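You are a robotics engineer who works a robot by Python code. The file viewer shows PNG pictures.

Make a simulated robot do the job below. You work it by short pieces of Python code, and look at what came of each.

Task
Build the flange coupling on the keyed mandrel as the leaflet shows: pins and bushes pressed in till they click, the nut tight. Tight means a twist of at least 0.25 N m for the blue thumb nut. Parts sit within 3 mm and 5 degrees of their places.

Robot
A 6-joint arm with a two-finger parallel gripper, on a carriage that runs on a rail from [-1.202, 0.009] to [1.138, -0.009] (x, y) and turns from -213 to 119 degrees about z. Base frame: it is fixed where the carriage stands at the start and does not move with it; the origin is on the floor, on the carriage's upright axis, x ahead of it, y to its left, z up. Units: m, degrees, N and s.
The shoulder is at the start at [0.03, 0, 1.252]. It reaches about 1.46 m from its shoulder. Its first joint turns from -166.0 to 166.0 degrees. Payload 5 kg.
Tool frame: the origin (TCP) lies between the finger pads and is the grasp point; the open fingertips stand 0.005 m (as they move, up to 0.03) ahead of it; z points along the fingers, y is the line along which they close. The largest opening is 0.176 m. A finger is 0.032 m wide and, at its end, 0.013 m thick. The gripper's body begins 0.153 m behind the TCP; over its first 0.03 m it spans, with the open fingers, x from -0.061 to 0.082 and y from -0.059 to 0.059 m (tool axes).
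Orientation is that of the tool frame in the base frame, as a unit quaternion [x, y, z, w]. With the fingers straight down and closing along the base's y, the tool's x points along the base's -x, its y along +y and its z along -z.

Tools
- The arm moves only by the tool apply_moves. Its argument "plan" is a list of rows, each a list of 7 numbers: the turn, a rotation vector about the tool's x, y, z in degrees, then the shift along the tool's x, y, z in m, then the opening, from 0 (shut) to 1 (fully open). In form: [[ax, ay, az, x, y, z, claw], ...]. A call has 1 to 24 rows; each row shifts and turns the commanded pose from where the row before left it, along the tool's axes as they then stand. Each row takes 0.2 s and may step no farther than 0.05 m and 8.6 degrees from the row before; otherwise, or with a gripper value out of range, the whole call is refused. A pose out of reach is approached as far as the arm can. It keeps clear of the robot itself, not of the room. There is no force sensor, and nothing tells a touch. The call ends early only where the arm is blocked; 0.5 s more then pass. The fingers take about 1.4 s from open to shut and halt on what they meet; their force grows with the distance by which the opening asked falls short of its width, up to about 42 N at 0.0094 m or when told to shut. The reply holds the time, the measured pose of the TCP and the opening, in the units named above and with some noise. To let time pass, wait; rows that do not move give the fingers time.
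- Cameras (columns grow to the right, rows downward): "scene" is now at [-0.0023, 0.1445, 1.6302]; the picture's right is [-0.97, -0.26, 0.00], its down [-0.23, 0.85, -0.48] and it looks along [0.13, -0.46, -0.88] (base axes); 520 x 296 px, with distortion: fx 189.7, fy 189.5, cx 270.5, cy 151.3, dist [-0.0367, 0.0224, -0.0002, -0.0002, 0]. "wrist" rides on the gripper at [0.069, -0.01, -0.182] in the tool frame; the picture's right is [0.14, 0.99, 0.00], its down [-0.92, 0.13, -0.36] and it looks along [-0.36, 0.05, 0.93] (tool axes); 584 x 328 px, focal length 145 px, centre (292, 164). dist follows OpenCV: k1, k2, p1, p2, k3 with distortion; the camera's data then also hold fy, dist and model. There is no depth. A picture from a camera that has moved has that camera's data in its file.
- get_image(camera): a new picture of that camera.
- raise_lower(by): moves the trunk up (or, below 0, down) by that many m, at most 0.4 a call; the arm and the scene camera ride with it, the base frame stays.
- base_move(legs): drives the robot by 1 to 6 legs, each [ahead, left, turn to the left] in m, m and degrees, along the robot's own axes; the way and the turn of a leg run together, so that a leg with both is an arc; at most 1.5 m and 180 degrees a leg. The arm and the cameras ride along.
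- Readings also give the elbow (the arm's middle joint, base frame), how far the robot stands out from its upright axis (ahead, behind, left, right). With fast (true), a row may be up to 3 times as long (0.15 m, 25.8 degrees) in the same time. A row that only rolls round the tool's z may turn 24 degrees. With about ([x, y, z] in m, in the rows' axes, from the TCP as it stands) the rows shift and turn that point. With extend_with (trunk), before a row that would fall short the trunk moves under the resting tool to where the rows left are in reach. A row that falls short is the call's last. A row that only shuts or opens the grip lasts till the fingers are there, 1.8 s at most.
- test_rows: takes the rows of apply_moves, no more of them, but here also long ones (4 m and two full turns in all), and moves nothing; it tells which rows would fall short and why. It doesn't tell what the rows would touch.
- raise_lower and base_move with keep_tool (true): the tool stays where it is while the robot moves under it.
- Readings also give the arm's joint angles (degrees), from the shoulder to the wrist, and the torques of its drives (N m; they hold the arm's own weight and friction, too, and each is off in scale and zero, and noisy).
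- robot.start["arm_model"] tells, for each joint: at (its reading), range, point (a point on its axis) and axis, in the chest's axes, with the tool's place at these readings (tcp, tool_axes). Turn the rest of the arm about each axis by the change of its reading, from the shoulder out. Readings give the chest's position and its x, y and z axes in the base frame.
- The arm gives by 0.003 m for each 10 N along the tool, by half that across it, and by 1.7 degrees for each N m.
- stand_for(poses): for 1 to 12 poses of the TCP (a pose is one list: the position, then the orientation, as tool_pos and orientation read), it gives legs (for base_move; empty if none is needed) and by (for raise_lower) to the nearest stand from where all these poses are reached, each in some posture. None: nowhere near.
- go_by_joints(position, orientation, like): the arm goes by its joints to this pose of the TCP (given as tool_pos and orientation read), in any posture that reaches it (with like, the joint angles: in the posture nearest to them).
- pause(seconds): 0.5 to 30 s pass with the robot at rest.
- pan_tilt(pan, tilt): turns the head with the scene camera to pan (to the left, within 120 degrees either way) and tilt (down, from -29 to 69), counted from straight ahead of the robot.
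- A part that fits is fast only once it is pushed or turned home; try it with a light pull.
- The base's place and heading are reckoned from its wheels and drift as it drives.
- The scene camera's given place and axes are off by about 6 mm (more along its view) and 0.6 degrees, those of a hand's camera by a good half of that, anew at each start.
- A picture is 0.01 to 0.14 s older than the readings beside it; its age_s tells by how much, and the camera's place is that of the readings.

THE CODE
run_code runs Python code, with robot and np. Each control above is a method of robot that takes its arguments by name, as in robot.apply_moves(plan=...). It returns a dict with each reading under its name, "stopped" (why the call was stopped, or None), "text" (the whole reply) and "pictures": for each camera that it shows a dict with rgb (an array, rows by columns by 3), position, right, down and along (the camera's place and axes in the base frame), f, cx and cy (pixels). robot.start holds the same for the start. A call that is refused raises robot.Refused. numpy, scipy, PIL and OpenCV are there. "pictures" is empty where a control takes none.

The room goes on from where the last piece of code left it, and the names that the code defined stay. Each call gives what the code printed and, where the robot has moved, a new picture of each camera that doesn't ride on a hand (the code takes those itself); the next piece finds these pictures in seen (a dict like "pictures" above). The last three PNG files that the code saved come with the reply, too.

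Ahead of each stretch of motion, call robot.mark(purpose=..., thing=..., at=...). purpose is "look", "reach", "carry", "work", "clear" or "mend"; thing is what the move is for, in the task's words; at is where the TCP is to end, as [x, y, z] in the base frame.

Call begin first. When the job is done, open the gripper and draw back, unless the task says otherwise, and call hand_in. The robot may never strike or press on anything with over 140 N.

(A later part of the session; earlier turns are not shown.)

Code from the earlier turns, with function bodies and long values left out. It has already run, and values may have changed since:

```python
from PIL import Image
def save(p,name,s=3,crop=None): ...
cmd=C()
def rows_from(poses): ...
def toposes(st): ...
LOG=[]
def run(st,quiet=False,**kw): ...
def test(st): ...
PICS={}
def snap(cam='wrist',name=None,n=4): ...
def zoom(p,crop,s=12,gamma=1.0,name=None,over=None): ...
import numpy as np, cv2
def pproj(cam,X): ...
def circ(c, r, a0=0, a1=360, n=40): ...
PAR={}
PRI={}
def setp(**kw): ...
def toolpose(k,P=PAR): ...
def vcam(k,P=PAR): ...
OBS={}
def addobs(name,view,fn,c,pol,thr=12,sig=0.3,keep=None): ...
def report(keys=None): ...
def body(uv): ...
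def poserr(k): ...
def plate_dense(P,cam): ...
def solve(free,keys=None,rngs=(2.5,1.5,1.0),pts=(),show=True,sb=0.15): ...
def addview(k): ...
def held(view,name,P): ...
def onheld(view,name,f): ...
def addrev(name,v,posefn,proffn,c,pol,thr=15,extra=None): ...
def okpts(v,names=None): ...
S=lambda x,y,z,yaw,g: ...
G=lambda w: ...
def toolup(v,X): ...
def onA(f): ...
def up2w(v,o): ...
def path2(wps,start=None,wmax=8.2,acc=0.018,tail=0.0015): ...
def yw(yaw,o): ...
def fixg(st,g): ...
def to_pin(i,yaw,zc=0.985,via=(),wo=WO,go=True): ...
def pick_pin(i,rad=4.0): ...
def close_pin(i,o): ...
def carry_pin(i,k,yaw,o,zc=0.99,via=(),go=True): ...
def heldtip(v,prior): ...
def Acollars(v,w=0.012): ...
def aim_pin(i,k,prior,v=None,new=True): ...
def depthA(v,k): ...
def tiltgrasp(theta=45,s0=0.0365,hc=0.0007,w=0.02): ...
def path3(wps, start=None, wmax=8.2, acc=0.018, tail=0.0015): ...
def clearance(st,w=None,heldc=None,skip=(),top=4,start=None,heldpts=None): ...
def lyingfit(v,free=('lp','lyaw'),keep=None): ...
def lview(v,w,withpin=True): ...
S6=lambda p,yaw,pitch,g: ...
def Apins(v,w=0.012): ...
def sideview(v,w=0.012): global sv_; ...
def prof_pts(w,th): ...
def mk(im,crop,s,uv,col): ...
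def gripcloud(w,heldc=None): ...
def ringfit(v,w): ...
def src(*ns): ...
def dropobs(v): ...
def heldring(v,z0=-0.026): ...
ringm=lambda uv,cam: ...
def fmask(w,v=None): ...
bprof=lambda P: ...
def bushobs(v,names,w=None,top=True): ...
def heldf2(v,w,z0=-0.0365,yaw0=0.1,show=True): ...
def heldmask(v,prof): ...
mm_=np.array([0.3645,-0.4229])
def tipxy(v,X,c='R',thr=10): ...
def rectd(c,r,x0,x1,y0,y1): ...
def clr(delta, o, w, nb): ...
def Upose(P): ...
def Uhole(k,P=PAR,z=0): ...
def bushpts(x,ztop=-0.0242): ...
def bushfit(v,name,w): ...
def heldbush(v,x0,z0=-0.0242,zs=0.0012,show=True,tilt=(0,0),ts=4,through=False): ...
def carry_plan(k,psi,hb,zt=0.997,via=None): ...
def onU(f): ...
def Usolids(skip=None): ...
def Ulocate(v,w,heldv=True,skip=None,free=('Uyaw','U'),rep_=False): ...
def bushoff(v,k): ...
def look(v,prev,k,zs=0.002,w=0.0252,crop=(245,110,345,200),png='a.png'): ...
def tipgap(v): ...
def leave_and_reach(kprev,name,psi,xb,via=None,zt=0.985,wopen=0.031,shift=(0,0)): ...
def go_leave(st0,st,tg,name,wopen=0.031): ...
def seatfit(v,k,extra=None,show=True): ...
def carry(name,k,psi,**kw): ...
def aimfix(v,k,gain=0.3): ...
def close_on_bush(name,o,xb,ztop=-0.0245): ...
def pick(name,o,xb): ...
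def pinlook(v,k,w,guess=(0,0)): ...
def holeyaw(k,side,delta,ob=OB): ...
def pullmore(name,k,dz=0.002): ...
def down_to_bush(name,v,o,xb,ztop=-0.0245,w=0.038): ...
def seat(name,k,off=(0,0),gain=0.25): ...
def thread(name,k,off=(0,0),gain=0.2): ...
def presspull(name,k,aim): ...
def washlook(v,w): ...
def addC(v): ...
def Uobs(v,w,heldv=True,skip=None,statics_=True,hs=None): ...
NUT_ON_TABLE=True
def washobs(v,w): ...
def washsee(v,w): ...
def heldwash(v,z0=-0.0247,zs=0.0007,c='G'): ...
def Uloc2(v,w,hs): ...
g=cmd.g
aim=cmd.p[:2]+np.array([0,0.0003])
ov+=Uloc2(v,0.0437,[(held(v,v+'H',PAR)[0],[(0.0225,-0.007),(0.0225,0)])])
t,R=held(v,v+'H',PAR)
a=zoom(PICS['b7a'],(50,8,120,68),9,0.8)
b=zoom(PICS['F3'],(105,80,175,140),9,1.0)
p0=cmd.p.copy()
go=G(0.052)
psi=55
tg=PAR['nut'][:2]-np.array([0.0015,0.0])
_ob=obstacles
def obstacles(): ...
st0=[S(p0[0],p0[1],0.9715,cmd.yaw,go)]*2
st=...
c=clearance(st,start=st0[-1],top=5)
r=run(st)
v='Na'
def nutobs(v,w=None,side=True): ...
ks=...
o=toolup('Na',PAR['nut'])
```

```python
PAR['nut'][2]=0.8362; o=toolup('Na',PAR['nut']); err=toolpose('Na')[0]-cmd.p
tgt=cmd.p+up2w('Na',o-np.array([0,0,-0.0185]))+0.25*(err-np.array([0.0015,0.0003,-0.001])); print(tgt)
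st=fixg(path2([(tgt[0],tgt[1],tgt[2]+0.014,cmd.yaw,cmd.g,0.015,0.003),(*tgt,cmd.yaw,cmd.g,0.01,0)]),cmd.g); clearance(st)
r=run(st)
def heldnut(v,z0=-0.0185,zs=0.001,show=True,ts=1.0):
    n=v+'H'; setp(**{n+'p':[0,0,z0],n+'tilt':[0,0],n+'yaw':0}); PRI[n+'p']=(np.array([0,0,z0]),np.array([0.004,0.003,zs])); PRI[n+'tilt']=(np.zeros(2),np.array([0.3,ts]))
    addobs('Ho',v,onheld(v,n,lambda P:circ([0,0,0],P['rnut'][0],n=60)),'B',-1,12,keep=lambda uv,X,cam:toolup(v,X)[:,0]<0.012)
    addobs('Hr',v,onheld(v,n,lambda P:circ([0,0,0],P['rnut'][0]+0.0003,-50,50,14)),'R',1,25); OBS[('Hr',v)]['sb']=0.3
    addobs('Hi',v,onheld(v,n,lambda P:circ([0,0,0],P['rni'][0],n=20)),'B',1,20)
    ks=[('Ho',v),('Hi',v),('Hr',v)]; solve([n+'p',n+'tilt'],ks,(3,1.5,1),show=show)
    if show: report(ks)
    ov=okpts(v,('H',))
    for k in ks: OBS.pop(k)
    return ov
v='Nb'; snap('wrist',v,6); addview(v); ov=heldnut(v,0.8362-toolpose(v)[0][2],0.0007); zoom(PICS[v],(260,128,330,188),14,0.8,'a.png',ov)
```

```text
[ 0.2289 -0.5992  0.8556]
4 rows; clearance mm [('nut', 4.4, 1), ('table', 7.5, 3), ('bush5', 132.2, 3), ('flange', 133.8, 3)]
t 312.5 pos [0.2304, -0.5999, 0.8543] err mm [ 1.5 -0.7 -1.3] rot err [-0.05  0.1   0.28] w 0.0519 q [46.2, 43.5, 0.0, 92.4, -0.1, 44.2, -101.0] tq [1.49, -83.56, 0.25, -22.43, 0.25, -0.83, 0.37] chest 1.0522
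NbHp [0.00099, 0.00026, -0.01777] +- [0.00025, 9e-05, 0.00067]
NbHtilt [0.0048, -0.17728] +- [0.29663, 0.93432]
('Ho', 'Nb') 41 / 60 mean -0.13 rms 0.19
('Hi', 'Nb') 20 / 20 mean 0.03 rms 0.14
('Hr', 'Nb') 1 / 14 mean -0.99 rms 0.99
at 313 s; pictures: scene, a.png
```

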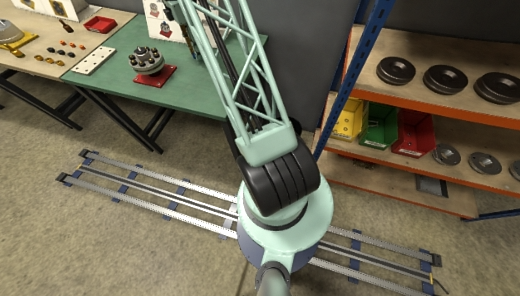

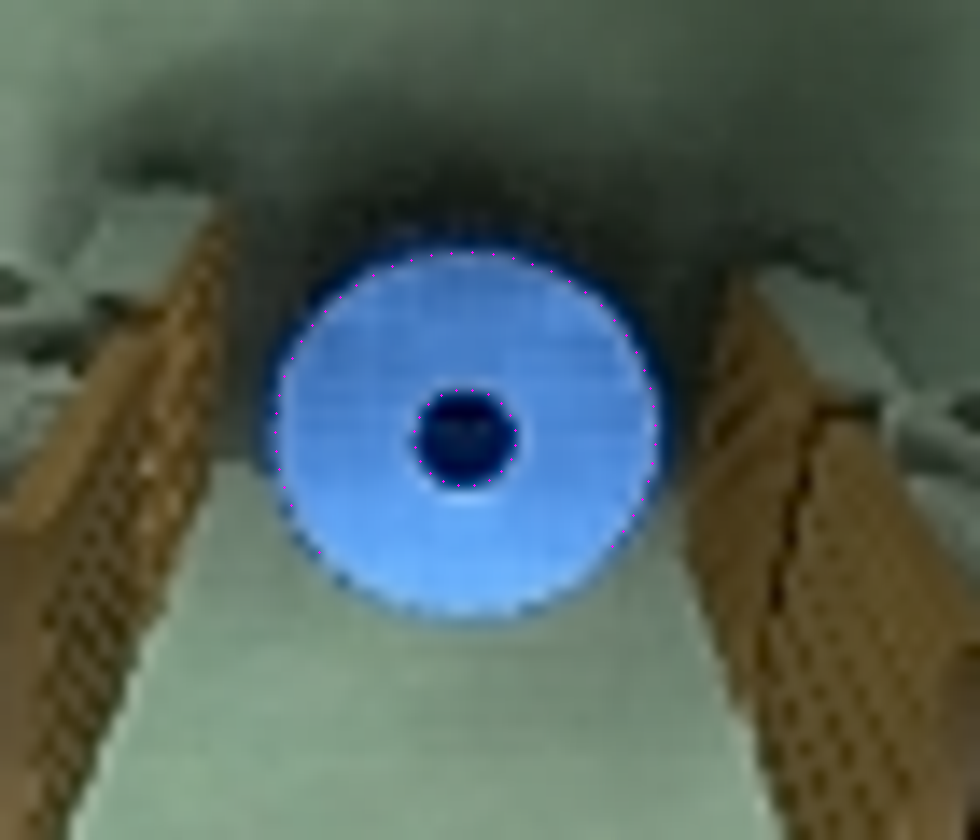

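```python
p=cmd.p+up2w('Nb',[0.0008,0.0002,0])
r=run([S(*p,cmd.yaw,G(0.046)),S(*p,cmd.yaw,G(0.032))])
v='Nc'; snap('wrist',v,6); addview(v); ov=heldnut(v,0.8362-toolpose(v)[0][2],0.0007); zoom(PICS[v],(260,128,330,188),14,0.8,'a.png',ov)
print(robot.start['arm_model'])
```

```text
t 313.5 pos [0.2331, -0.5976, 0.8527] err mm [ 3.9  0.9 -2.9] rot err [-0.05  0.1   0.28] w 0.0398 q [46.1, 43.5, 0.0, 92.4, -0.1, 44.2, -100.9] tq [0.96, -84.44, -0.52, -21.26, 0.49, -0.94, 0.28] chest 1.0522
NcHp [9e-05, -0.00014, -0.0172] +- [0.00025, 9e-05, 0.00066]
NcHtilt [0.02479, -0.46625] +- [0.29637, 0.90827]
('Ho', 'Nc') 43 / 60 mean -0.15 rms 0.25
('Hi', 'Nc') 20 / 20 mean 0.01 rms 0.13
('Hr', 'Nc') 4 / 14 mean -0.84 rms 0.84
{'at': [123.97, 22.54, 0.0, 112.51, -0.01, 44.94, -123.97], 'range': [[-164.0, 164.0], [-84.0, 118.0], [0.0, 0.0], [2.0, 147.0], [-164.0, 164.0], [-115.0, 115.0], [-172.0, 172.0]], 'point': [[0.03, 0.0, -0.178], [0.03, 0.0, 0.0], [-0.0117, -0.0619, 0.18], [-0.1324, -0.2409, 0.5827], [-0.2096, -0.3556, 0.508], [-0.3359, -0.543, 0.2816], [-0.3359, -0.543, 0.2116]], 'axis': [[0.0, 0.0, -1.0], [0.8293, -0.5588, 0.0], [0.0, 0.0, 0.0], [0.8293, -0.5588, 0.0], [-0.3948, -0.5859, -0.7077], [0.8293, -0.5587, -0.0001], [-0.0001, 0.0, -1.0]], 'slides': [False, False, False, False, False, False, False], 'tcp': [-0.3359, -0.543, -0.0514], 'tool_axes': [[-1.0, 0.0, 0.0001], [0.0, 1.0, 0.0], [-0.0001, 0.0, -1.0]]}
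at 314 s; pictures: scene, a.png
```

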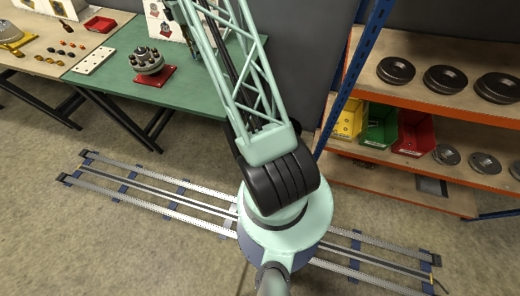

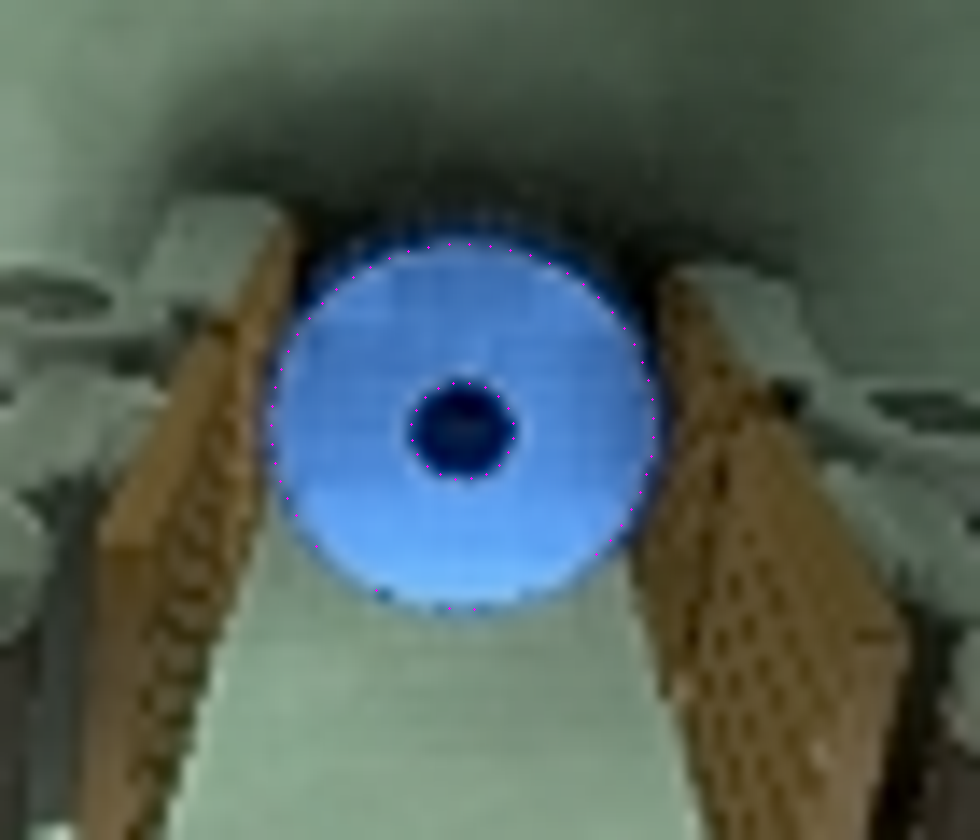

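```python
NUT_ON_TABLE=False; g=cmd.g; psi=136; aim=mm_-np.array([0.0012,0.0004]); p=cmd.p
robot.mark(purpose='carry',thing='blue thumb nut',at=[float(aim[0]),float(aim[1]),0.996])
st=fixg(path2([(p[0],p[1],0.93,60,g,0.03,0.03),(0.285,-0.527,1.022,95,g,0.045,0.045),(aim[0],aim[1],1.022,psi,g,0.045,0.012),(aim[0],aim[1],1.004,psi,g,0.01,0)],acc=0.014),g)
hp=np.array([[r_*np.cos(a),r_*np.sin(a),-0.036] for r_ in (0.0052,0.01,0.015,0.02) for a in np.radians(np.arange(0,360,15))])
c=clearance(st,w=0.04,heldpts=hp,skip=('table',)); test(st); assert c>0.003
r=run(st)
def nutlook(v,z0=-0.0175,zs=0.0007,w=0.04,png='a.png',crop=(245,110,345,200)):
    snap('wrist',v,8); addview(v); ov=heldnut(v,z0,zs)
    ov+=Uloc2(v,w,[(held(v,v+'H',PAR)[0],[(0.021,-0.018),(0.021,0)]),([*mm_,0],[(0.0225,0.938),(0.0225,0.946)])])
    t,R=held(v,v+'H',PAR); print('nut top',t,'off',(t[:2]-mm_)*1000)
    if png: zoom(PICS[v],crop,10,0.8,png,ov)
    return t
t=nutlook('Nd')
```

```text
16 rows; clearance mm [('stud', 5.0, 15), ('wash', 22.0, 15), ('hub', 29.5, 15), ('bush4', 50.0, 15)]
16 every row is in reach
t 317.1 pos [0.365, -0.4232, 1.001] err mm [ 1.7  0.1 -3. ] rot err [-0.04 -0.11  0.31] w 0.0398 q [31.1, 35.7, 0.0, 87.5, 0.0, 56.7, -167.0] tq [1.46, -79.09, 0.48, -23.07, 0.37, -0.95, 0.27] chest 1.0522
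NdHp [0.00023, -0.00011, -0.01735] +- [0.00025, 9e-05, 0.00066]
NdHtilt [0.06298, 0.05396] +- [0.2963, 0.90368]
('Ho', 'Nd') 40 / 60 mean -0.11 rms 0.23
('Hi', 'Nd') 20 / 20 mean 0.07 rms 0.25
('Hr', 'Nd') 5 / 14 mean -0.14 rms 0.42
Uyaw [24.04842] +- [0.11364]
U [0.3646, -0.42296] +- [0.00015, 0.00015]
Nd tool [ 0.3636 -0.4221  1.0014] -cmd mm [ 0.32  1.16 -2.58] rot [-0.05 -0.08  0.3 ]
nut top [ 0.3636 -0.4219  0.9841] off [-0.9354  0.9841]
at 317 s; pictures: scene, a.png
```

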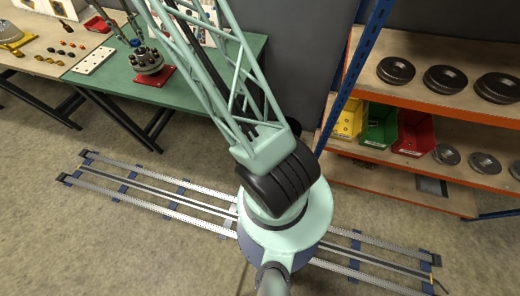

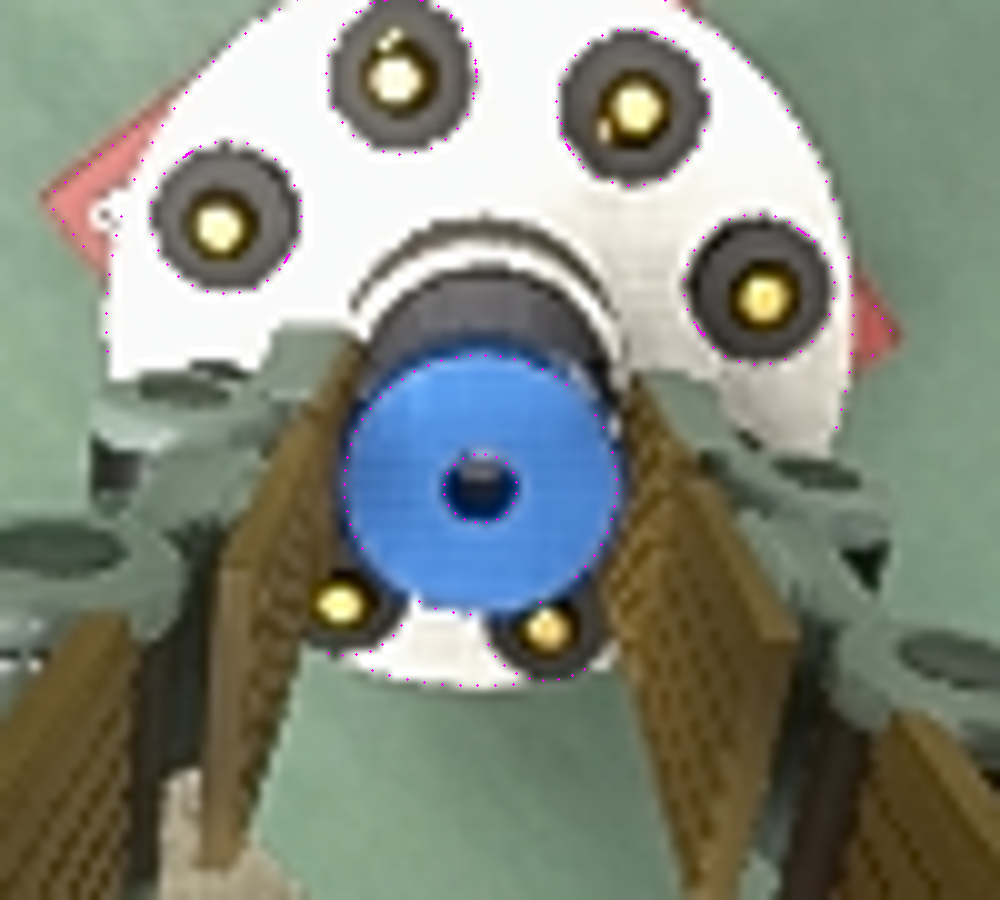

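```python
print(cmd.p,cmd.yaw,cmd.g)
r0=cmd.last; print({k:r0[k] for k in r0 if k not in('pictures','text')})
robot.mark(purpose='carry',thing='blue thumb nut',at=[0.3645,-0.4229,0.997])
x,y=cmd.p[0]+0.0008,cmd.p[1]-0.0008
g=cmd.g
r=run([S(x,y,1.0025,136,g),S(x,y,1.001,136,g),S(x,y,1.000,136,g)])
t=nutlook('Ne')
```

```text
[ 0.3633 -0.4233  1.004 ] 136.0 0.18181818181818182
{'stopped': None, 'clock': 317.1, 'tool_pos': [0.365, -0.4232, 1.001], 'orientation': [0.928, -0.372, 0.001, 0.0], 'gripper_width': 0.0398, 'joint angles': [31.1, 35.7, 0.0, 87.5, 0.0, 56.7, -167.0], 'joint torques': [1.46, -79.09, 0.48, -23.07, 0.37, -0.95, 0.27], 'elbow': [0.0031, -0.2098, 1.5552], "joints allow a turn about the tool's z of": [340.0, 0.0], 'trunk travel left (down, up)': [-0.02, 0.33], 'robot x, y, heading': [-0.3801, 0.0058, 0.3], 'stands out': [1.753, 1.051, 0.265, 0.5], 'chest position': [-0.3817, 0.003, 1.0522], 'chest axes': [[1.0, 0.0061, 0.0], [-0.0061, 1.0, 0.0], [0.0, 0.0, 1.0]], 'head pan, tilt': [-74.9, 61.3]}
t 318.0 pos [0.3642, -0.4233, 0.9986] err mm [ 0.1  0.8 -1.4] rot err [-0.04 -0.11  0.31] w 0.0398 q [31.0, 35.9, 0.0, 87.5, 0.0, 56.5, -167.0] tq [1.26, -79.1, 0.3, -24.25, 0.46, -0.84, 0.23] chest 1.0522
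NeHp [0.00012, -0.00011, -0.01732] +- [0.00025, 9e-05, 0.00066]
NeHtilt [0.03926, 0.00686] +- [0.2965, 0.90463]
('Ho', 'Ne') 41 / 60 mean -0.13 rms 0.23
('Hi', 'Ne') 20 / 20 mean -0.04 rms 0.15
('Hr', 'Ne') 4 / 14 mean -0.03 rms 0.17
Uyaw [23.96765] +- [0.11339]
U [0.36453, -0.42292] +- [0.00015, 0.00015]
Ne tool [ 0.3647 -0.4225  0.9988] -cmd mm [ 0.63  1.6  -1.21] rot [-0.11 -0.12  0.32]
nut top [ 0.3647 -0.4224  0.9815] off [0.2477 0.527 ]
at 318 s; pictures: scene, a.png
```

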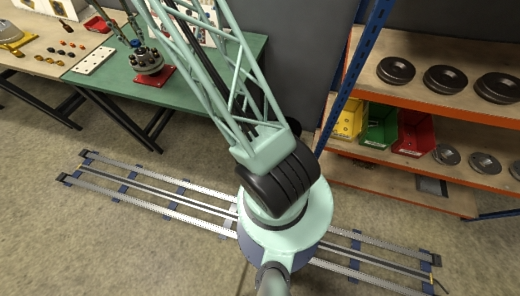

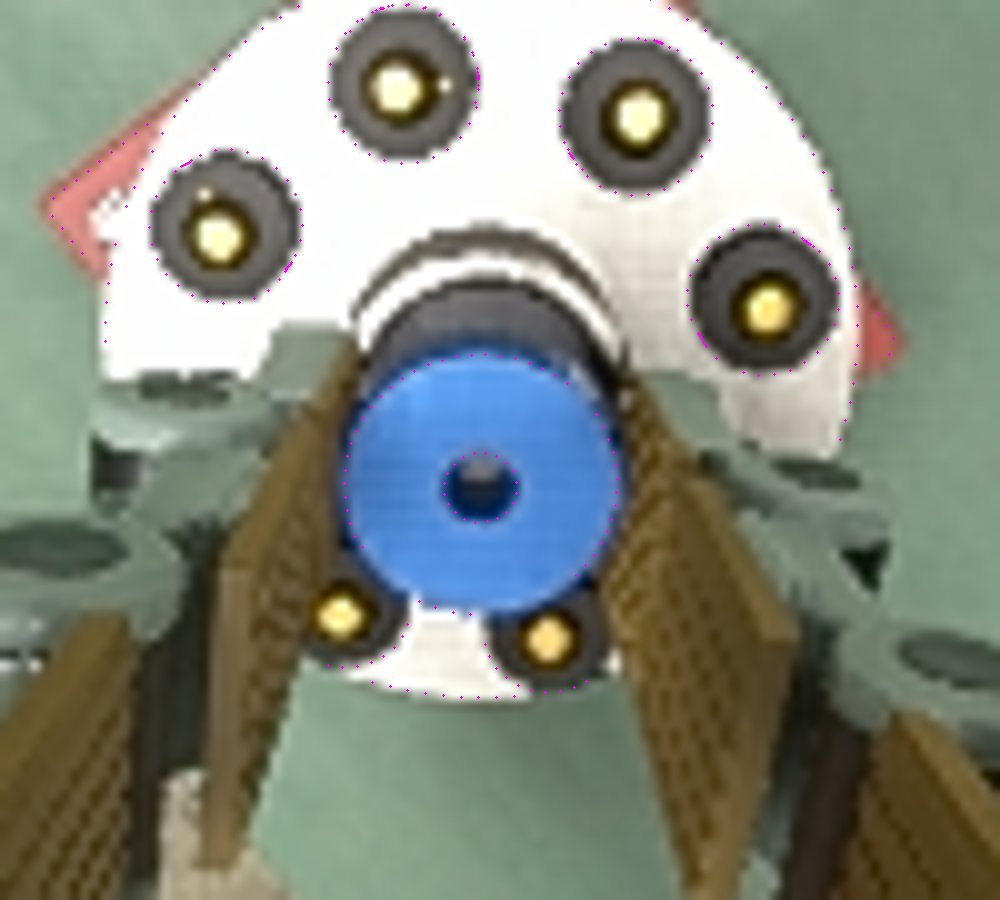

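```python
x,y=cmd.p[0]-0.0001,cmd.p[1]-0.0003
r=run([S(x,y,0.9985,136,g),S(x,y,0.9972,136,g),S(x,y,0.9965,136,g)])
t=nutlook('Nf')
```

```text
t 318.8 pos [0.3644, -0.4226, 0.994] err mm [ 0.4  1.8 -2.5] rot err [-0.09 -0.21  0.31] w 0.0398 q [31.1, 36.0, 0.0, 87.8, 0.0, 55.9, -167.0] tq [0.31, -79.72, -0.29, -24.75, 0.37, -1.03, 0.26] chest 1.0522
NfHp [0.00013, -0.00013, -0.01731] +- [0.00025, 0.0001, 0.00066]
NfHtilt [0.03499, 0.01495] +- [0.29731, 0.90579]
('Ho', 'Nf') 38 / 60 mean -0.15 rms 0.28
('Hi', 'Nf') 20 / 20 mean -0.03 rms 0.15
('Hr', 'Nf') 4 / 14 mean -0.04 rms 0.18
Uyaw [23.98954] +- [0.1106]
U [0.36464, -0.42295] +- [0.00015, 0.00015]
Nf tool [ 0.3646 -0.4234  0.994 ] -cmd mm [ 0.55  1.04 -2.54] rot [-0.12 -0.21  0.31]
nut top [ 0.3646 -0.4232  0.9766] off [ 0.1055 -0.3131]
at 319 s; pictures: scene, a.png
```

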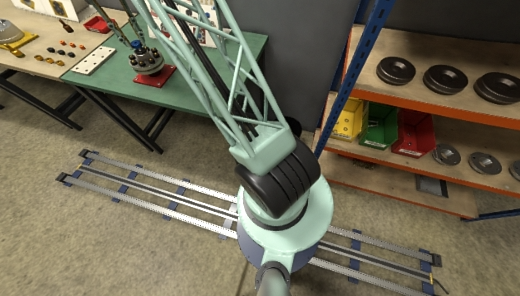

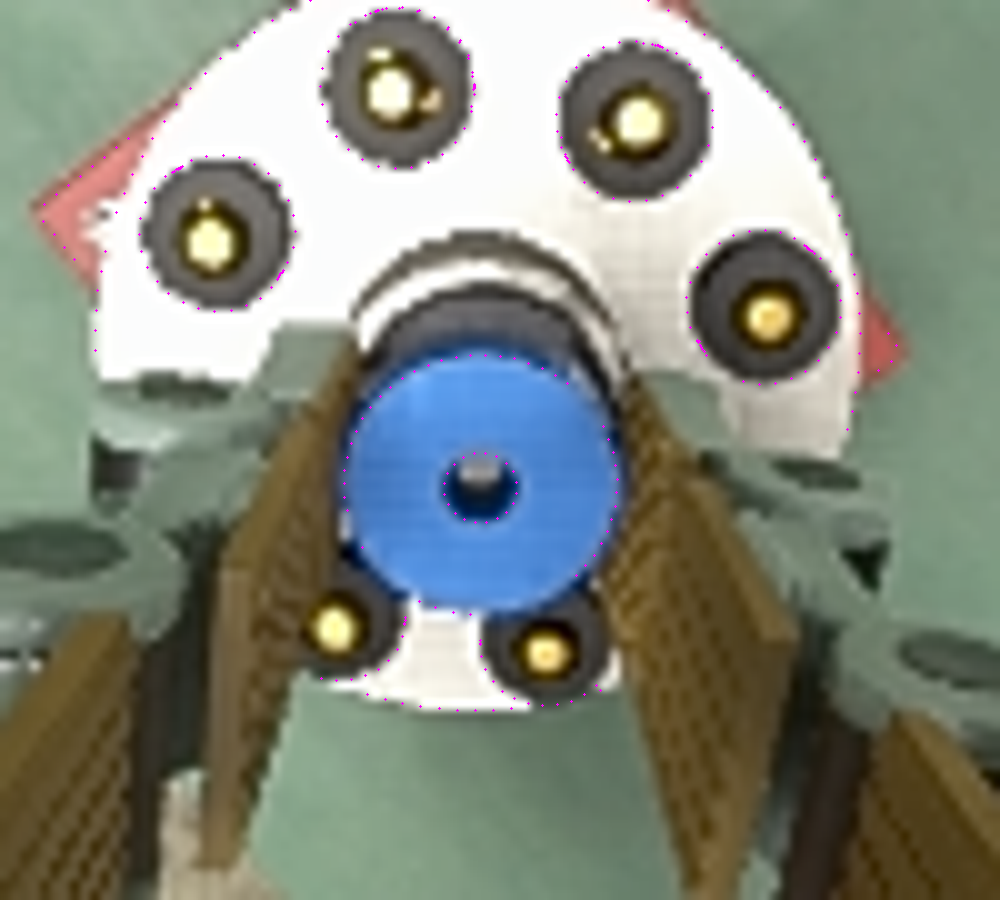

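```python
x,y=cmd.p[0],cmd.p[1]
r=run([S(x,y,0.995,136,g),S(x,y,0.9937,136,g),S(x,y,0.993,136,g)])
t=nutlook('Ng')
```

```text
t 319.7 pos [0.3657, -0.4225, 0.991] err mm [ 1.7  1.9 -2. ] rot err [-0.04 -0.11  0.31] w 0.0398 q [31.0, 36.2, 0.0, 87.9, 0.0, 55.9, -167.0] tq [1.77, -80.06, 0.87, -24.69, 0.54, -0.9, 0.26] chest 1.0522
NgHp [0.00017, -0.00013, -0.01731] +- [0.00025, 0.0001, 0.00066]
NgHtilt [0.03152, 0.08681] +- [0.29725, 0.90287]
('Ho', 'Ng') 38 / 60 mean -0.17 rms 0.28
('Hi', 'Ng') 20 / 20 mean 0.04 rms 0.31
('Hr', 'Ng') 5 / 14 mean 0.16 rms 0.40
Uyaw [23.98748] +- [0.11003]
U [0.36459, -0.42289] +- [0.00015, 0.00015]
Ng tool [ 0.3647 -0.4225  0.9919] -cmd mm [ 0.67  1.89 -1.09] rot [-0.08 -0.06  0.31]
nut top [ 0.3647 -0.4223  0.9746] off [0.1522 0.5724]
at 320 s; pictures: scene, a.png
```

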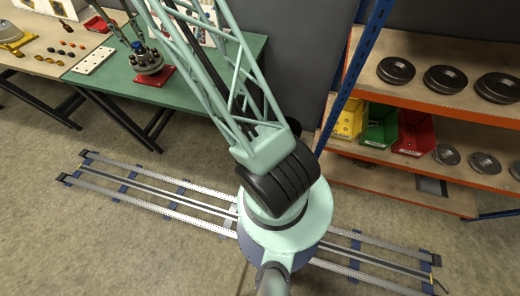

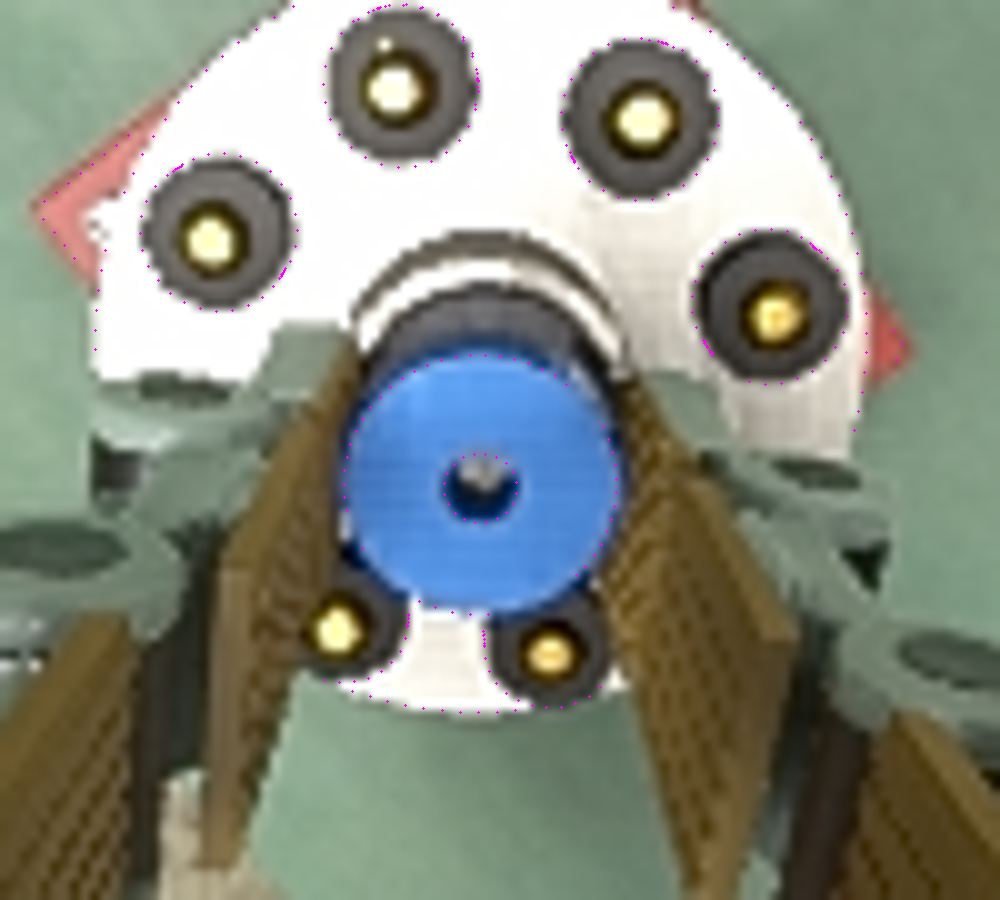

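```python
x,y=cmd.p[0],cmd.p[1]-0.0002
r=run([S(x,y,0.9917,136,g),S(x,y,0.9906,136,g),S(x,y,0.990,136,g)])
t=nutlook('Nh')
```

```text
t 320.4 pos [0.3642, -0.4231, 0.9881] err mm [ 0.2  1.5 -1.9] rot err [ 0.06 -0.15  0.31] w 0.0398 q [31.1, 36.3, 0.0, 88.0, 0.3, 55.6, -167.3] tq [2.65, -78.63, 0.07, -25.34, -1.27, -2.18, 0.46] chest 1.0522
NhHp [8e-05, 3e-05, -0.01737] +- [0.00026, 0.0001, 0.00066]
NhHtilt [0.01942, 0.08295] +- [0.29742, 0.90141]
('Ho', 'Nh') 40 / 60 mean -0.13 rms 0.29
('Hi', 'Nh') 20 / 20 mean 0.13 rms 0.39
('Hr', 'Nh') 6 / 14 mean 0.32 rms 0.53
Uyaw [23.94998] +- [0.10891]
U [0.36456, -0.42293] +- [0.00015, 0.00015]
Nh tool [ 0.3644 -0.4229  0.989 ] -cmd mm [ 0.4   1.66 -0.97] rot [ 0.08 -0.17  0.33]
nut top [ 0.3644 -0.4229  0.9717] off [-0.1251  0.0203]
at 320 s; pictures: scene, a.png
```

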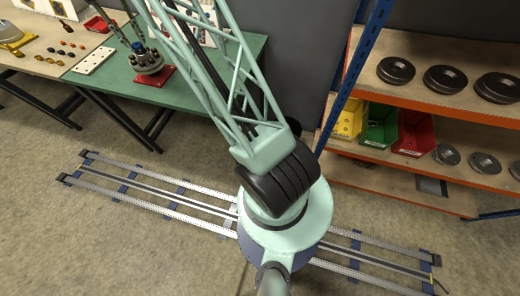

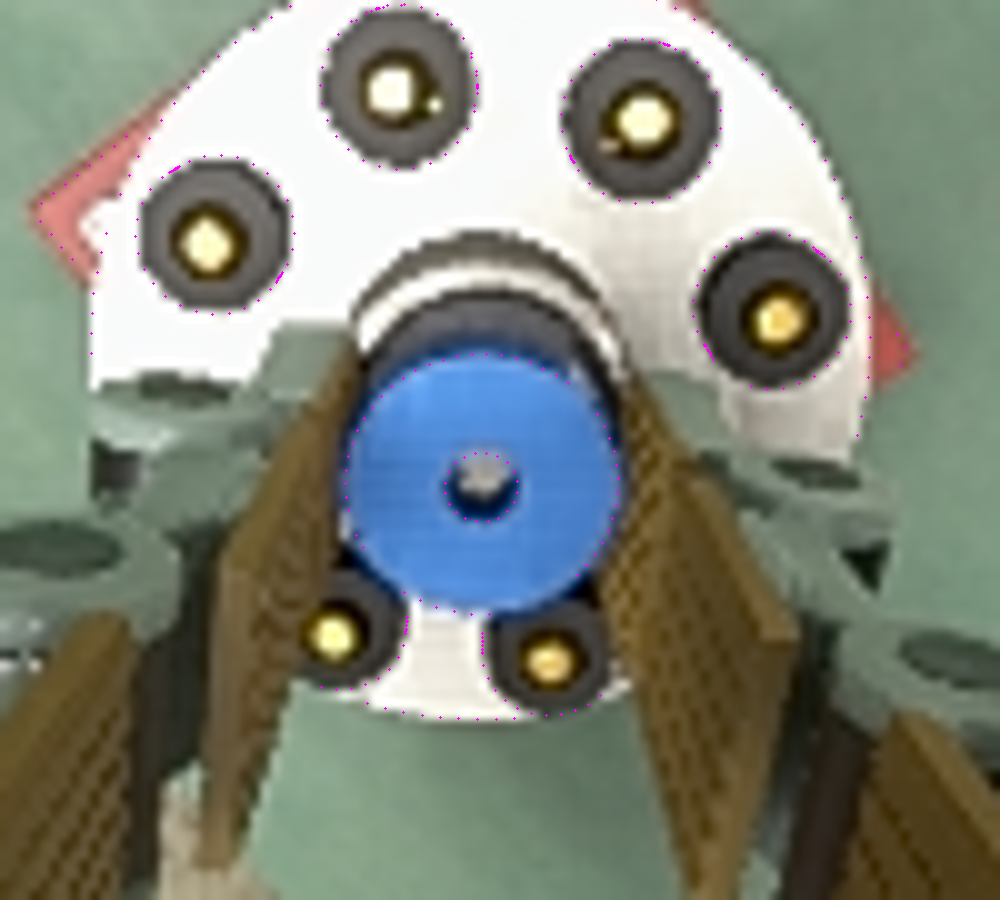

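```python
x,y=cmd.p[0],cmd.p[1]
r=run([S(x,y,0.989,136,g),S(x,y,0.988,136,g)])
t=nutlook('Ni')
```

```text
t 321.1 pos [0.3643, -0.423, 0.988] err mm [0.3 1.6 0. ] rot err [-0.   -0.    0.31] w 0.0398 q [31.1, 36.4, 0.0, 87.9, 0.2, 55.7, -167.2] tq [2.29, -72.2, 0.03, -22.2, 0.19, -2.14, 0.18] chest 1.0523
NiHp [0.00014, 5e-05, -0.01738] +- [0.00026, 0.0001, 0.00066]
NiHtilt [0.02788, 0.07185] +- [0.29765, 0.90351]
('Ho', 'Ni') 40 / 60 mean -0.12 rms 0.28
('Hi', 'Ni') 20 / 20 mean 0.11 rms 0.42
('Hr', 'Ni') 6 / 14 mean 0.34 rms 0.57
Uyaw [23.92834] +- [0.10889]
U [0.36458, -0.42289] +- [0.00015, 0.00015]
Ni tool [ 0.3645 -0.4228  0.989 ] -cmd mm [0.5  1.83 1.  ] rot [ 0.04 -0.06  0.34]
nut top [ 0.3644 -0.4227  0.9716] off [-0.115   0.2032]
at 321 s; pictures: scene, a.png
```

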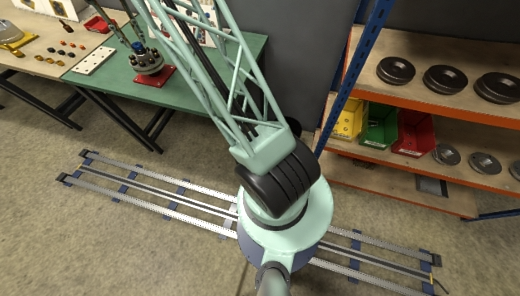

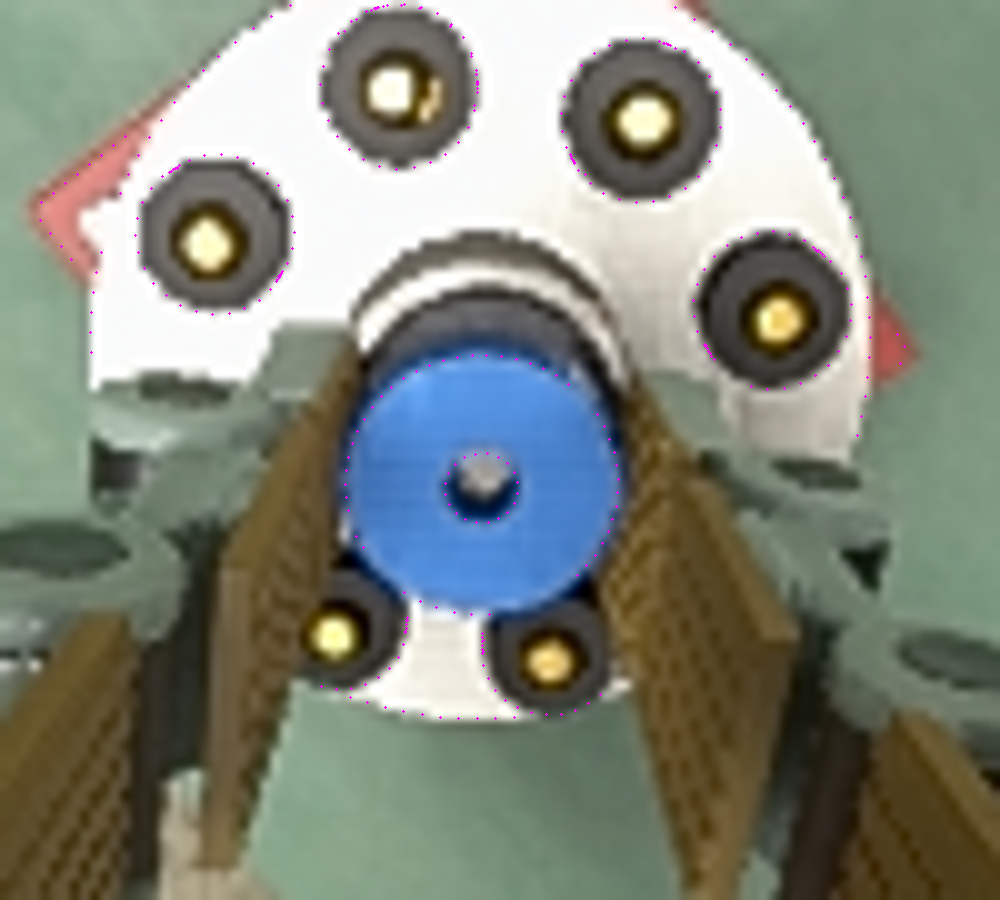

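```python
robot.mark(purpose='work',thing='blue thumb nut',at=[0.3645,-0.4229,0.9815])
x,y,z=cmd.p
st=[S(x,y,z,a,g) for a in [124,102,79,56,33,16]]
print(np.round(rows_from(toposes(st)),5))
r=run(st)
t=nutlook('Nj')
```

```text
[[ 0.      0.     12.      0.      0.      0.      0.1818]
 [ 0.      0.     22.      0.      0.      0.      0.1818]
 [ 0.      0.     23.      0.      0.      0.      0.1818]
 [ 0.      0.     23.      0.      0.      0.      0.1818]
 [ 0.      0.     23.      0.      0.      0.      0.1818]
 [ 0.      0.     17.      0.      0.      0.      0.1818]]
t 323.0 pos [0.3645, -0.4233, 0.9877] err mm [ 0.5  1.3 -0.3] rot err [0.  0.  0.1] w 0.0398 q [31.1, 36.4, 0.0, 88.0, 0.0, 55.6, -46.9] tq [2.57, -75.42, -0.01, -25.66, -0.12, -4.89, 0.18] chest 1.0522
NjHp [0.00012, 0.00013, -0.01769] +- [0.00027, 0.00011, 0.00066]
NjHtilt [0.03034, 0.48254] +- [0.29614, 0.92484]
('Ho', 'Nj') 36 / 60 mean 0.13 rms 0.38
('Hi', 'Nj') 15 / 20 mean 0.04 rms 0.43
('Hr', 'Nj') 8 / 14 mean 0.08 rms 0.17
Uyaw [24.03455] +- [0.10785]
U [0.36452, -0.42296] +- [0.00015, 0.00015]
Nj tool [ 0.3647 -0.4229  0.9882] -cmd mm [0.67 1.72 0.2 ] rot [-0.02  0.03  0.16]
nut top [ 0.3647 -0.4227  0.9705] off [0.24   0.1788]
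at 323 s; pictures: scene, a.png
```

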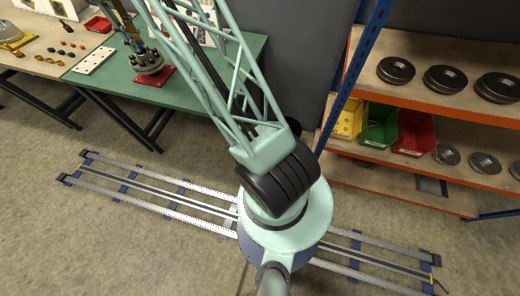

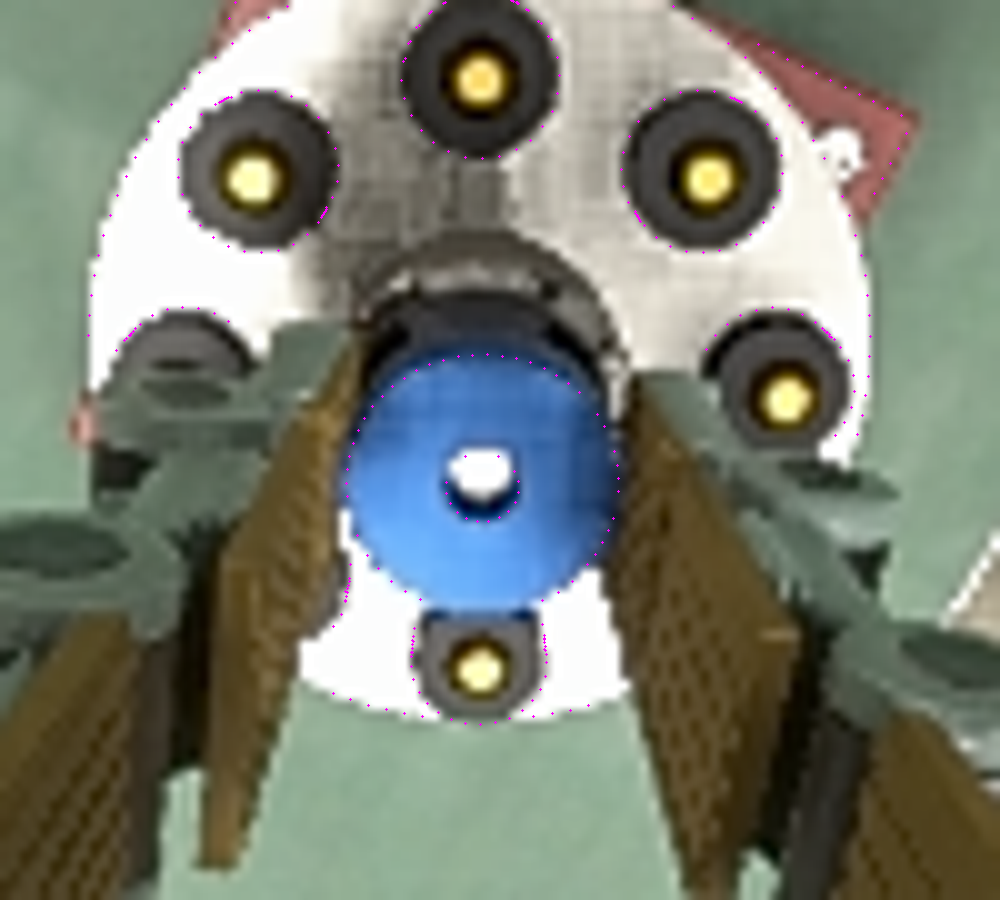

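```python
rows=[]
for p,R,gg,r in LOG:
    if 'joint torques' in r and np.hypot(p[0]-mm_[0],p[1]-mm_[1])<0.07 and r['robot x, y, heading'][0]<-0.3:
        rows.append((r['joint angles'][6],r['clock'],p[2],*r['joint torques']))
rows=np.array(sorted(rows))
np.set_printoptions(linewidth=200,suppress=True)
print(len(rows)); print(np.round(rows[::2],2))
```

```text
86
[[-167.3   320.4     0.99    2.65  -78.63    0.07  -25.34   -1.27   -2.18    0.46]
 [-167.    317.1     1.      1.46  -79.09    0.48  -23.07    0.37   -0.95    0.27]
 [-167.    318.8     1.      0.31  -79.72   -0.29  -24.75    0.37   -1.03    0.26]
 [-161.9   210.7     0.97    0.21  -85.3     0.54  -24.19    0.31   -0.9     0.26]
 [-161.8   212.5     0.94    0.89  -85.72    0.38  -23.82    0.54   -1.06    0.18]
 [-161.5   214.6     0.95   -1.49  -92.29    0.58  -24.62    1.17   -0.02    0.14]
 [-130.8   206.8     0.93   -1.98  -50.23   -0.71  -13.46    1.31   -2.98    0.24]
 [-130.6   203.9     0.98    0.51  -80.81    0.11  -23.44    0.31   -0.89    0.2 ]
 [-130.4   207.7     0.95   -0.11  -86.99   -0.28  -25.01    1.01   -1.85    0.24]
 [-120.4   219.7     0.95    1.5   -75.69    0.33  -22.27    0.2    -0.87    0.21]
 [-120.3   218.9     0.95    0.15  -74.86   -0.12  -23.15    0.22   -1.04    0.16]
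 [-115.1   230.5     0.95    2.01  -73.3    -0.22  -21.55   -0.18   -2.2     0.4 ]
 [-115.    228.9     0.98    0.5   -75.73    0.11  -23.21    0.31   -0.99    0.28]
 [-115.    234.4     0.95    0.21  -75.91    0.74  -22.1     0.36   -0.79    0.24]
 [ -85.8   194.3     0.93   -1.33  -48.64   -0.21  -14.91    1.25   -3.02    0.24]
 [ -85.4   191.5     0.98    0.03  -73.51    0.24  -22.46    0.37   -0.94    0.21]
 [ -85.1   195.6     0.95   -1.25  -82.59   -0.17  -24.89    1.06   -1.44    0.19]
 [ -74.7   145.8     0.97    0.53  -82.73    0.4   -23.55    0.44   -0.94    0.19]
 [ -74.6   147.8     0.93    1.3   -80.82    0.33  -21.22    0.35   -0.46    0.16]
 [ -74.3   149.6     0.93   -2.71  -85.71    0.99  -23.36    1.34   -1.04    0.28]
 [ -68.5   247.      0.95   -0.2   -81.82    0.16  -22.91    0.8    -0.6     0.29]
 [ -68.2   243.1     0.98    1.15  -77.88    0.09  -24.16    0.27   -0.76    0.11]
 [ -67.8   246.      0.93    3.33  -47.      0.14  -14.3    -0.09   -2.67    0.24]
 [ -53.8   169.7     0.97    1.03  -94.49    0.23  -29.54    0.46   -1.39    0.21]
 [ -53.7   160.4     0.93    0.43  -80.15    0.15  -22.68    0.44   -1.09    0.24]
 [ -53.6   158.7     0.96    1.1   -80.46    1.02  -22.64    0.09   -1.08    0.23]
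 [ -53.5   157.6     0.98    0.72  -79.      0.62  -22.32    0.26   -0.96    0.23]
 [ -46.9   323.      0.99    2.57  -75.42   -0.01  -25.66   -0.12   -4.89    0.18]
 [ -37.9   181.1     0.95    0.46  -73.07    0.45  -21.24    0.21   -0.82    0.31]
 [ -37.8   183.7     0.95    0.5   -80.8    -0.05  -23.04    0.54   -0.68    0.23]
 [ -37.4   184.5     0.95    1.32  -75.49   -0.04  -21.91    0.22   -1.07    0.33]
 [ -23.9   267.5     0.95    0.64  -84.38    0.53  -22.37    0.19   -0.98    0.2 ]
 [ -23.6   264.3     0.95    1.75  -82.74   -0.26  -23.55   -0.32   -2.25    0.13]
 [ -23.5   262.8     0.98    1.6   -81.84   -0.16  -23.62    0.45   -1.03    0.04]
 [ -23.2   260.4     0.93    1.56  -55.39    0.15  -14.49    0.2    -1.65    0.19]
 [  -6.    307.8     0.97    0.04  -79.28    0.16  -23.07    0.24   -0.93    0.31]
 [  -5.4   305.8     0.99    1.96  -80.44   -0.36  -24.42    0.29   -0.74    0.33]
 [  10.3   292.4     0.93    2.42  -50.98   -0.07  -13.36   -0.6    -3.6     0.26]
 [  10.5   294.7     0.95    1.62  -85.7    -0.27  -23.5     0.02   -0.57    0.23]
 [  10.7   293.6     0.95    1.75  -88.33   -0.02  -24.01   -0.06   -0.83    0.26]
 [  10.8   293.9     0.95    2.8   -91.43   -0.64  -27.12   -0.33   -2.08    0.18]
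 [  18.6   281.7     0.95    0.79  -86.04    0.51  -23.63    0.22   -0.92    0.27]
 [  18.8   278.4     0.95   -2.09  -83.9    -0.22  -22.07    1.18   -0.2     0.11]]
at 323 s; pictures: none, as the robot has not moved
```

```python
x,y,z=cmd.p+np.array([-0.0006,0.00035,-0.0005])
st=[S(x,y,z,a,g) for a in [8,*np.linspace(8,-190,10)[1:],-200]]
r=run(st)
t=nutlook('Nk')
```

```text
t 326.0 pos [0.3661, -0.4234, 0.9869] err mm [ 2.7  0.9 -0.6] rot err [0.   0.   0.08] w 0.0398 q [31.1, 36.5, 0.0, 87.9, 0.1, 55.8, 169.0] tq [2.6, -76.21, 0.62, -24.23, -0.11, -1.76, 0.25] chest 1.0522
NkHp [0.00021, 9e-05, -0.01749] +- [0.00026, 0.0001, 0.00066]
NkHtilt [0.02732, 0.35519] +- [0.29626, 0.90599]
('Ho', 'Nk') 40 / 60 mean -0.01 rms 0.29
('Hi', 'Nk') 19 / 20 mean 0.15 rms 0.42
('Hr', 'Nk') 7 / 14 mean -0.04 rms 0.11
Uyaw [23.95171] +- [0.10502]
U [0.36459, -0.42292] +- [0.00015, 0.00016]
Nk tool [ 0.3644 -0.4228  0.9872] -cmd mm [ 0.98  1.43 -0.3 ] rot [0.08 0.03 0.2 ]
nut top [ 0.3641 -0.4228  0.9697] off [-0.3613  0.0891]
at 326 s; pictures: scene, a.png
```

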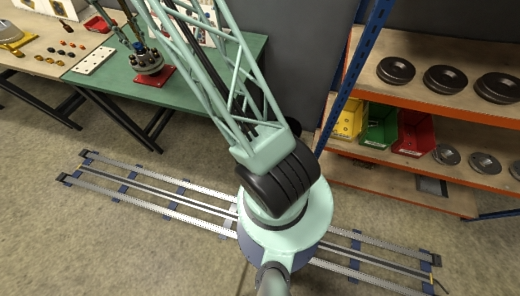

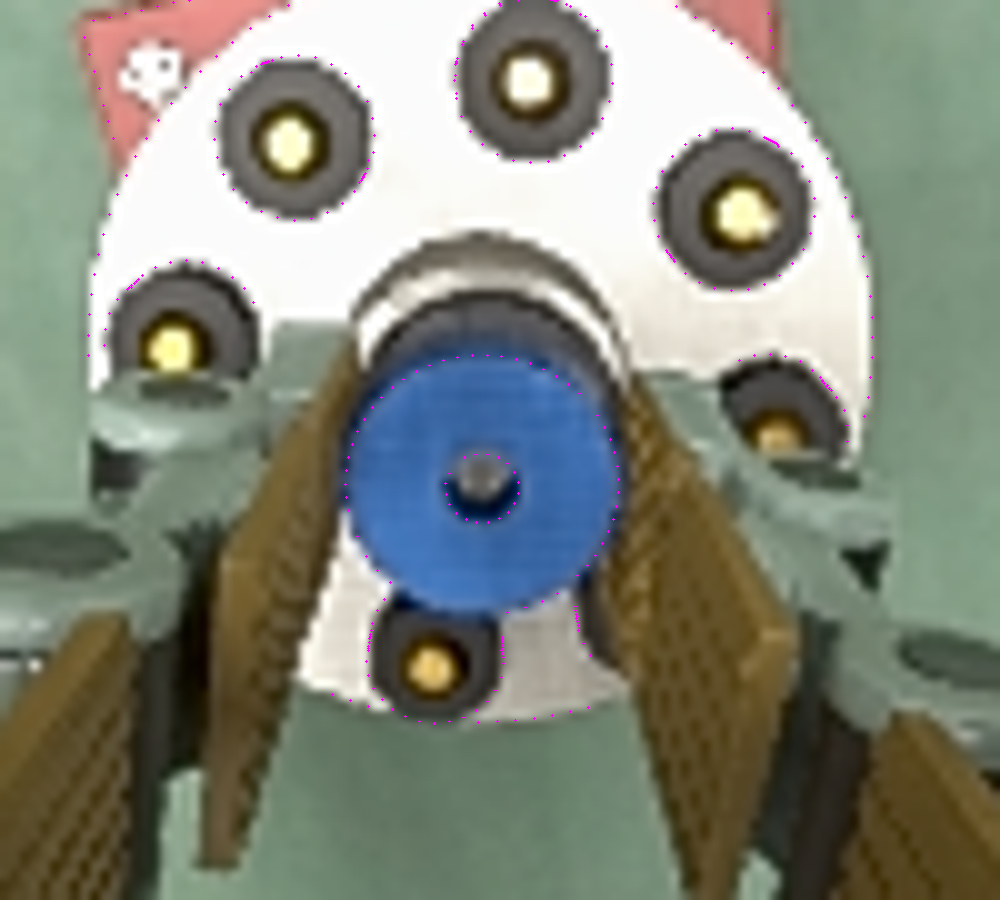

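```python
def windback(z,gw=0.035,a1=136):
    x,y,z0=cmd.p; go=G(0.054); a0=cmd.yaw
    n=int(np.ceil((a1-8-a0)/23.8))
    st=[S(x,y,z0,a0,go),S(x,y,z,a0+8,go)]+[S(x,y,z,a,go) for a in np.linspace(a0+8,a1,n+1)[1:]]+[S(x,y,z,a1,G(gw))]
    return run(st)
def stroke(a1,dz):
    x,y,z=cmd.p; z+=dz; a0=cmd.yaw; g=cmd.g
    n=int(np.ceil((a0-8-a1)/23.8))
    st=[S(x,y,z,a0-8,g)]+[S(x,y,z,a,g) for a in np.linspace(a0-8,a1,n+1)[1:]]
    return run(st)
robot.mark(purpose='work',thing='blue thumb nut',at=[0.3645,-0.4229,0.985])
r=windback(0.9875)
t=nutlook('Nl',zs=0.0015)
```

```text
t 331.7 pos [0.3648, -0.4237, 0.9855] err mm [ 1.4  0.5 -2. ] rot err [-0.   -0.    0.31] w 0.0398 q [31.1, 36.4, 0.0, 88.1, 0.0, 55.4, -166.9] tq [1.55, -79.14, 0.63, -22.81, 0.28, -0.89, 0.2] chest 1.0522
NlHp [0.00027, 0.0001, -0.01666] +- [0.00043, 0.00011, 0.00121]
NlHtilt [0.01904, 0.01173] +- [0.29705, 0.90642]
('Ho', 'Nl') 41 / 60 mean -0.11 rms 0.21
('Hi', 'Nl') 17 / 20 mean -0.04 rms 0.40
('Hr', 'Nl') 4 / 14 mean -0.07 rms 0.30
Uyaw [24.02448] +- [0.10837]
U [0.3646, -0.42293] +- [0.00015, 0.00015]
Nl tool [ 0.3645 -0.4228  0.9866] -cmd mm [ 1.12  1.46 -0.89] rot [-0.02  0.02  0.24]
nut top [ 0.3642 -0.4227  0.97  ] off [-0.2513  0.2266]
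at 332 s; pictures: scene, a.png
```

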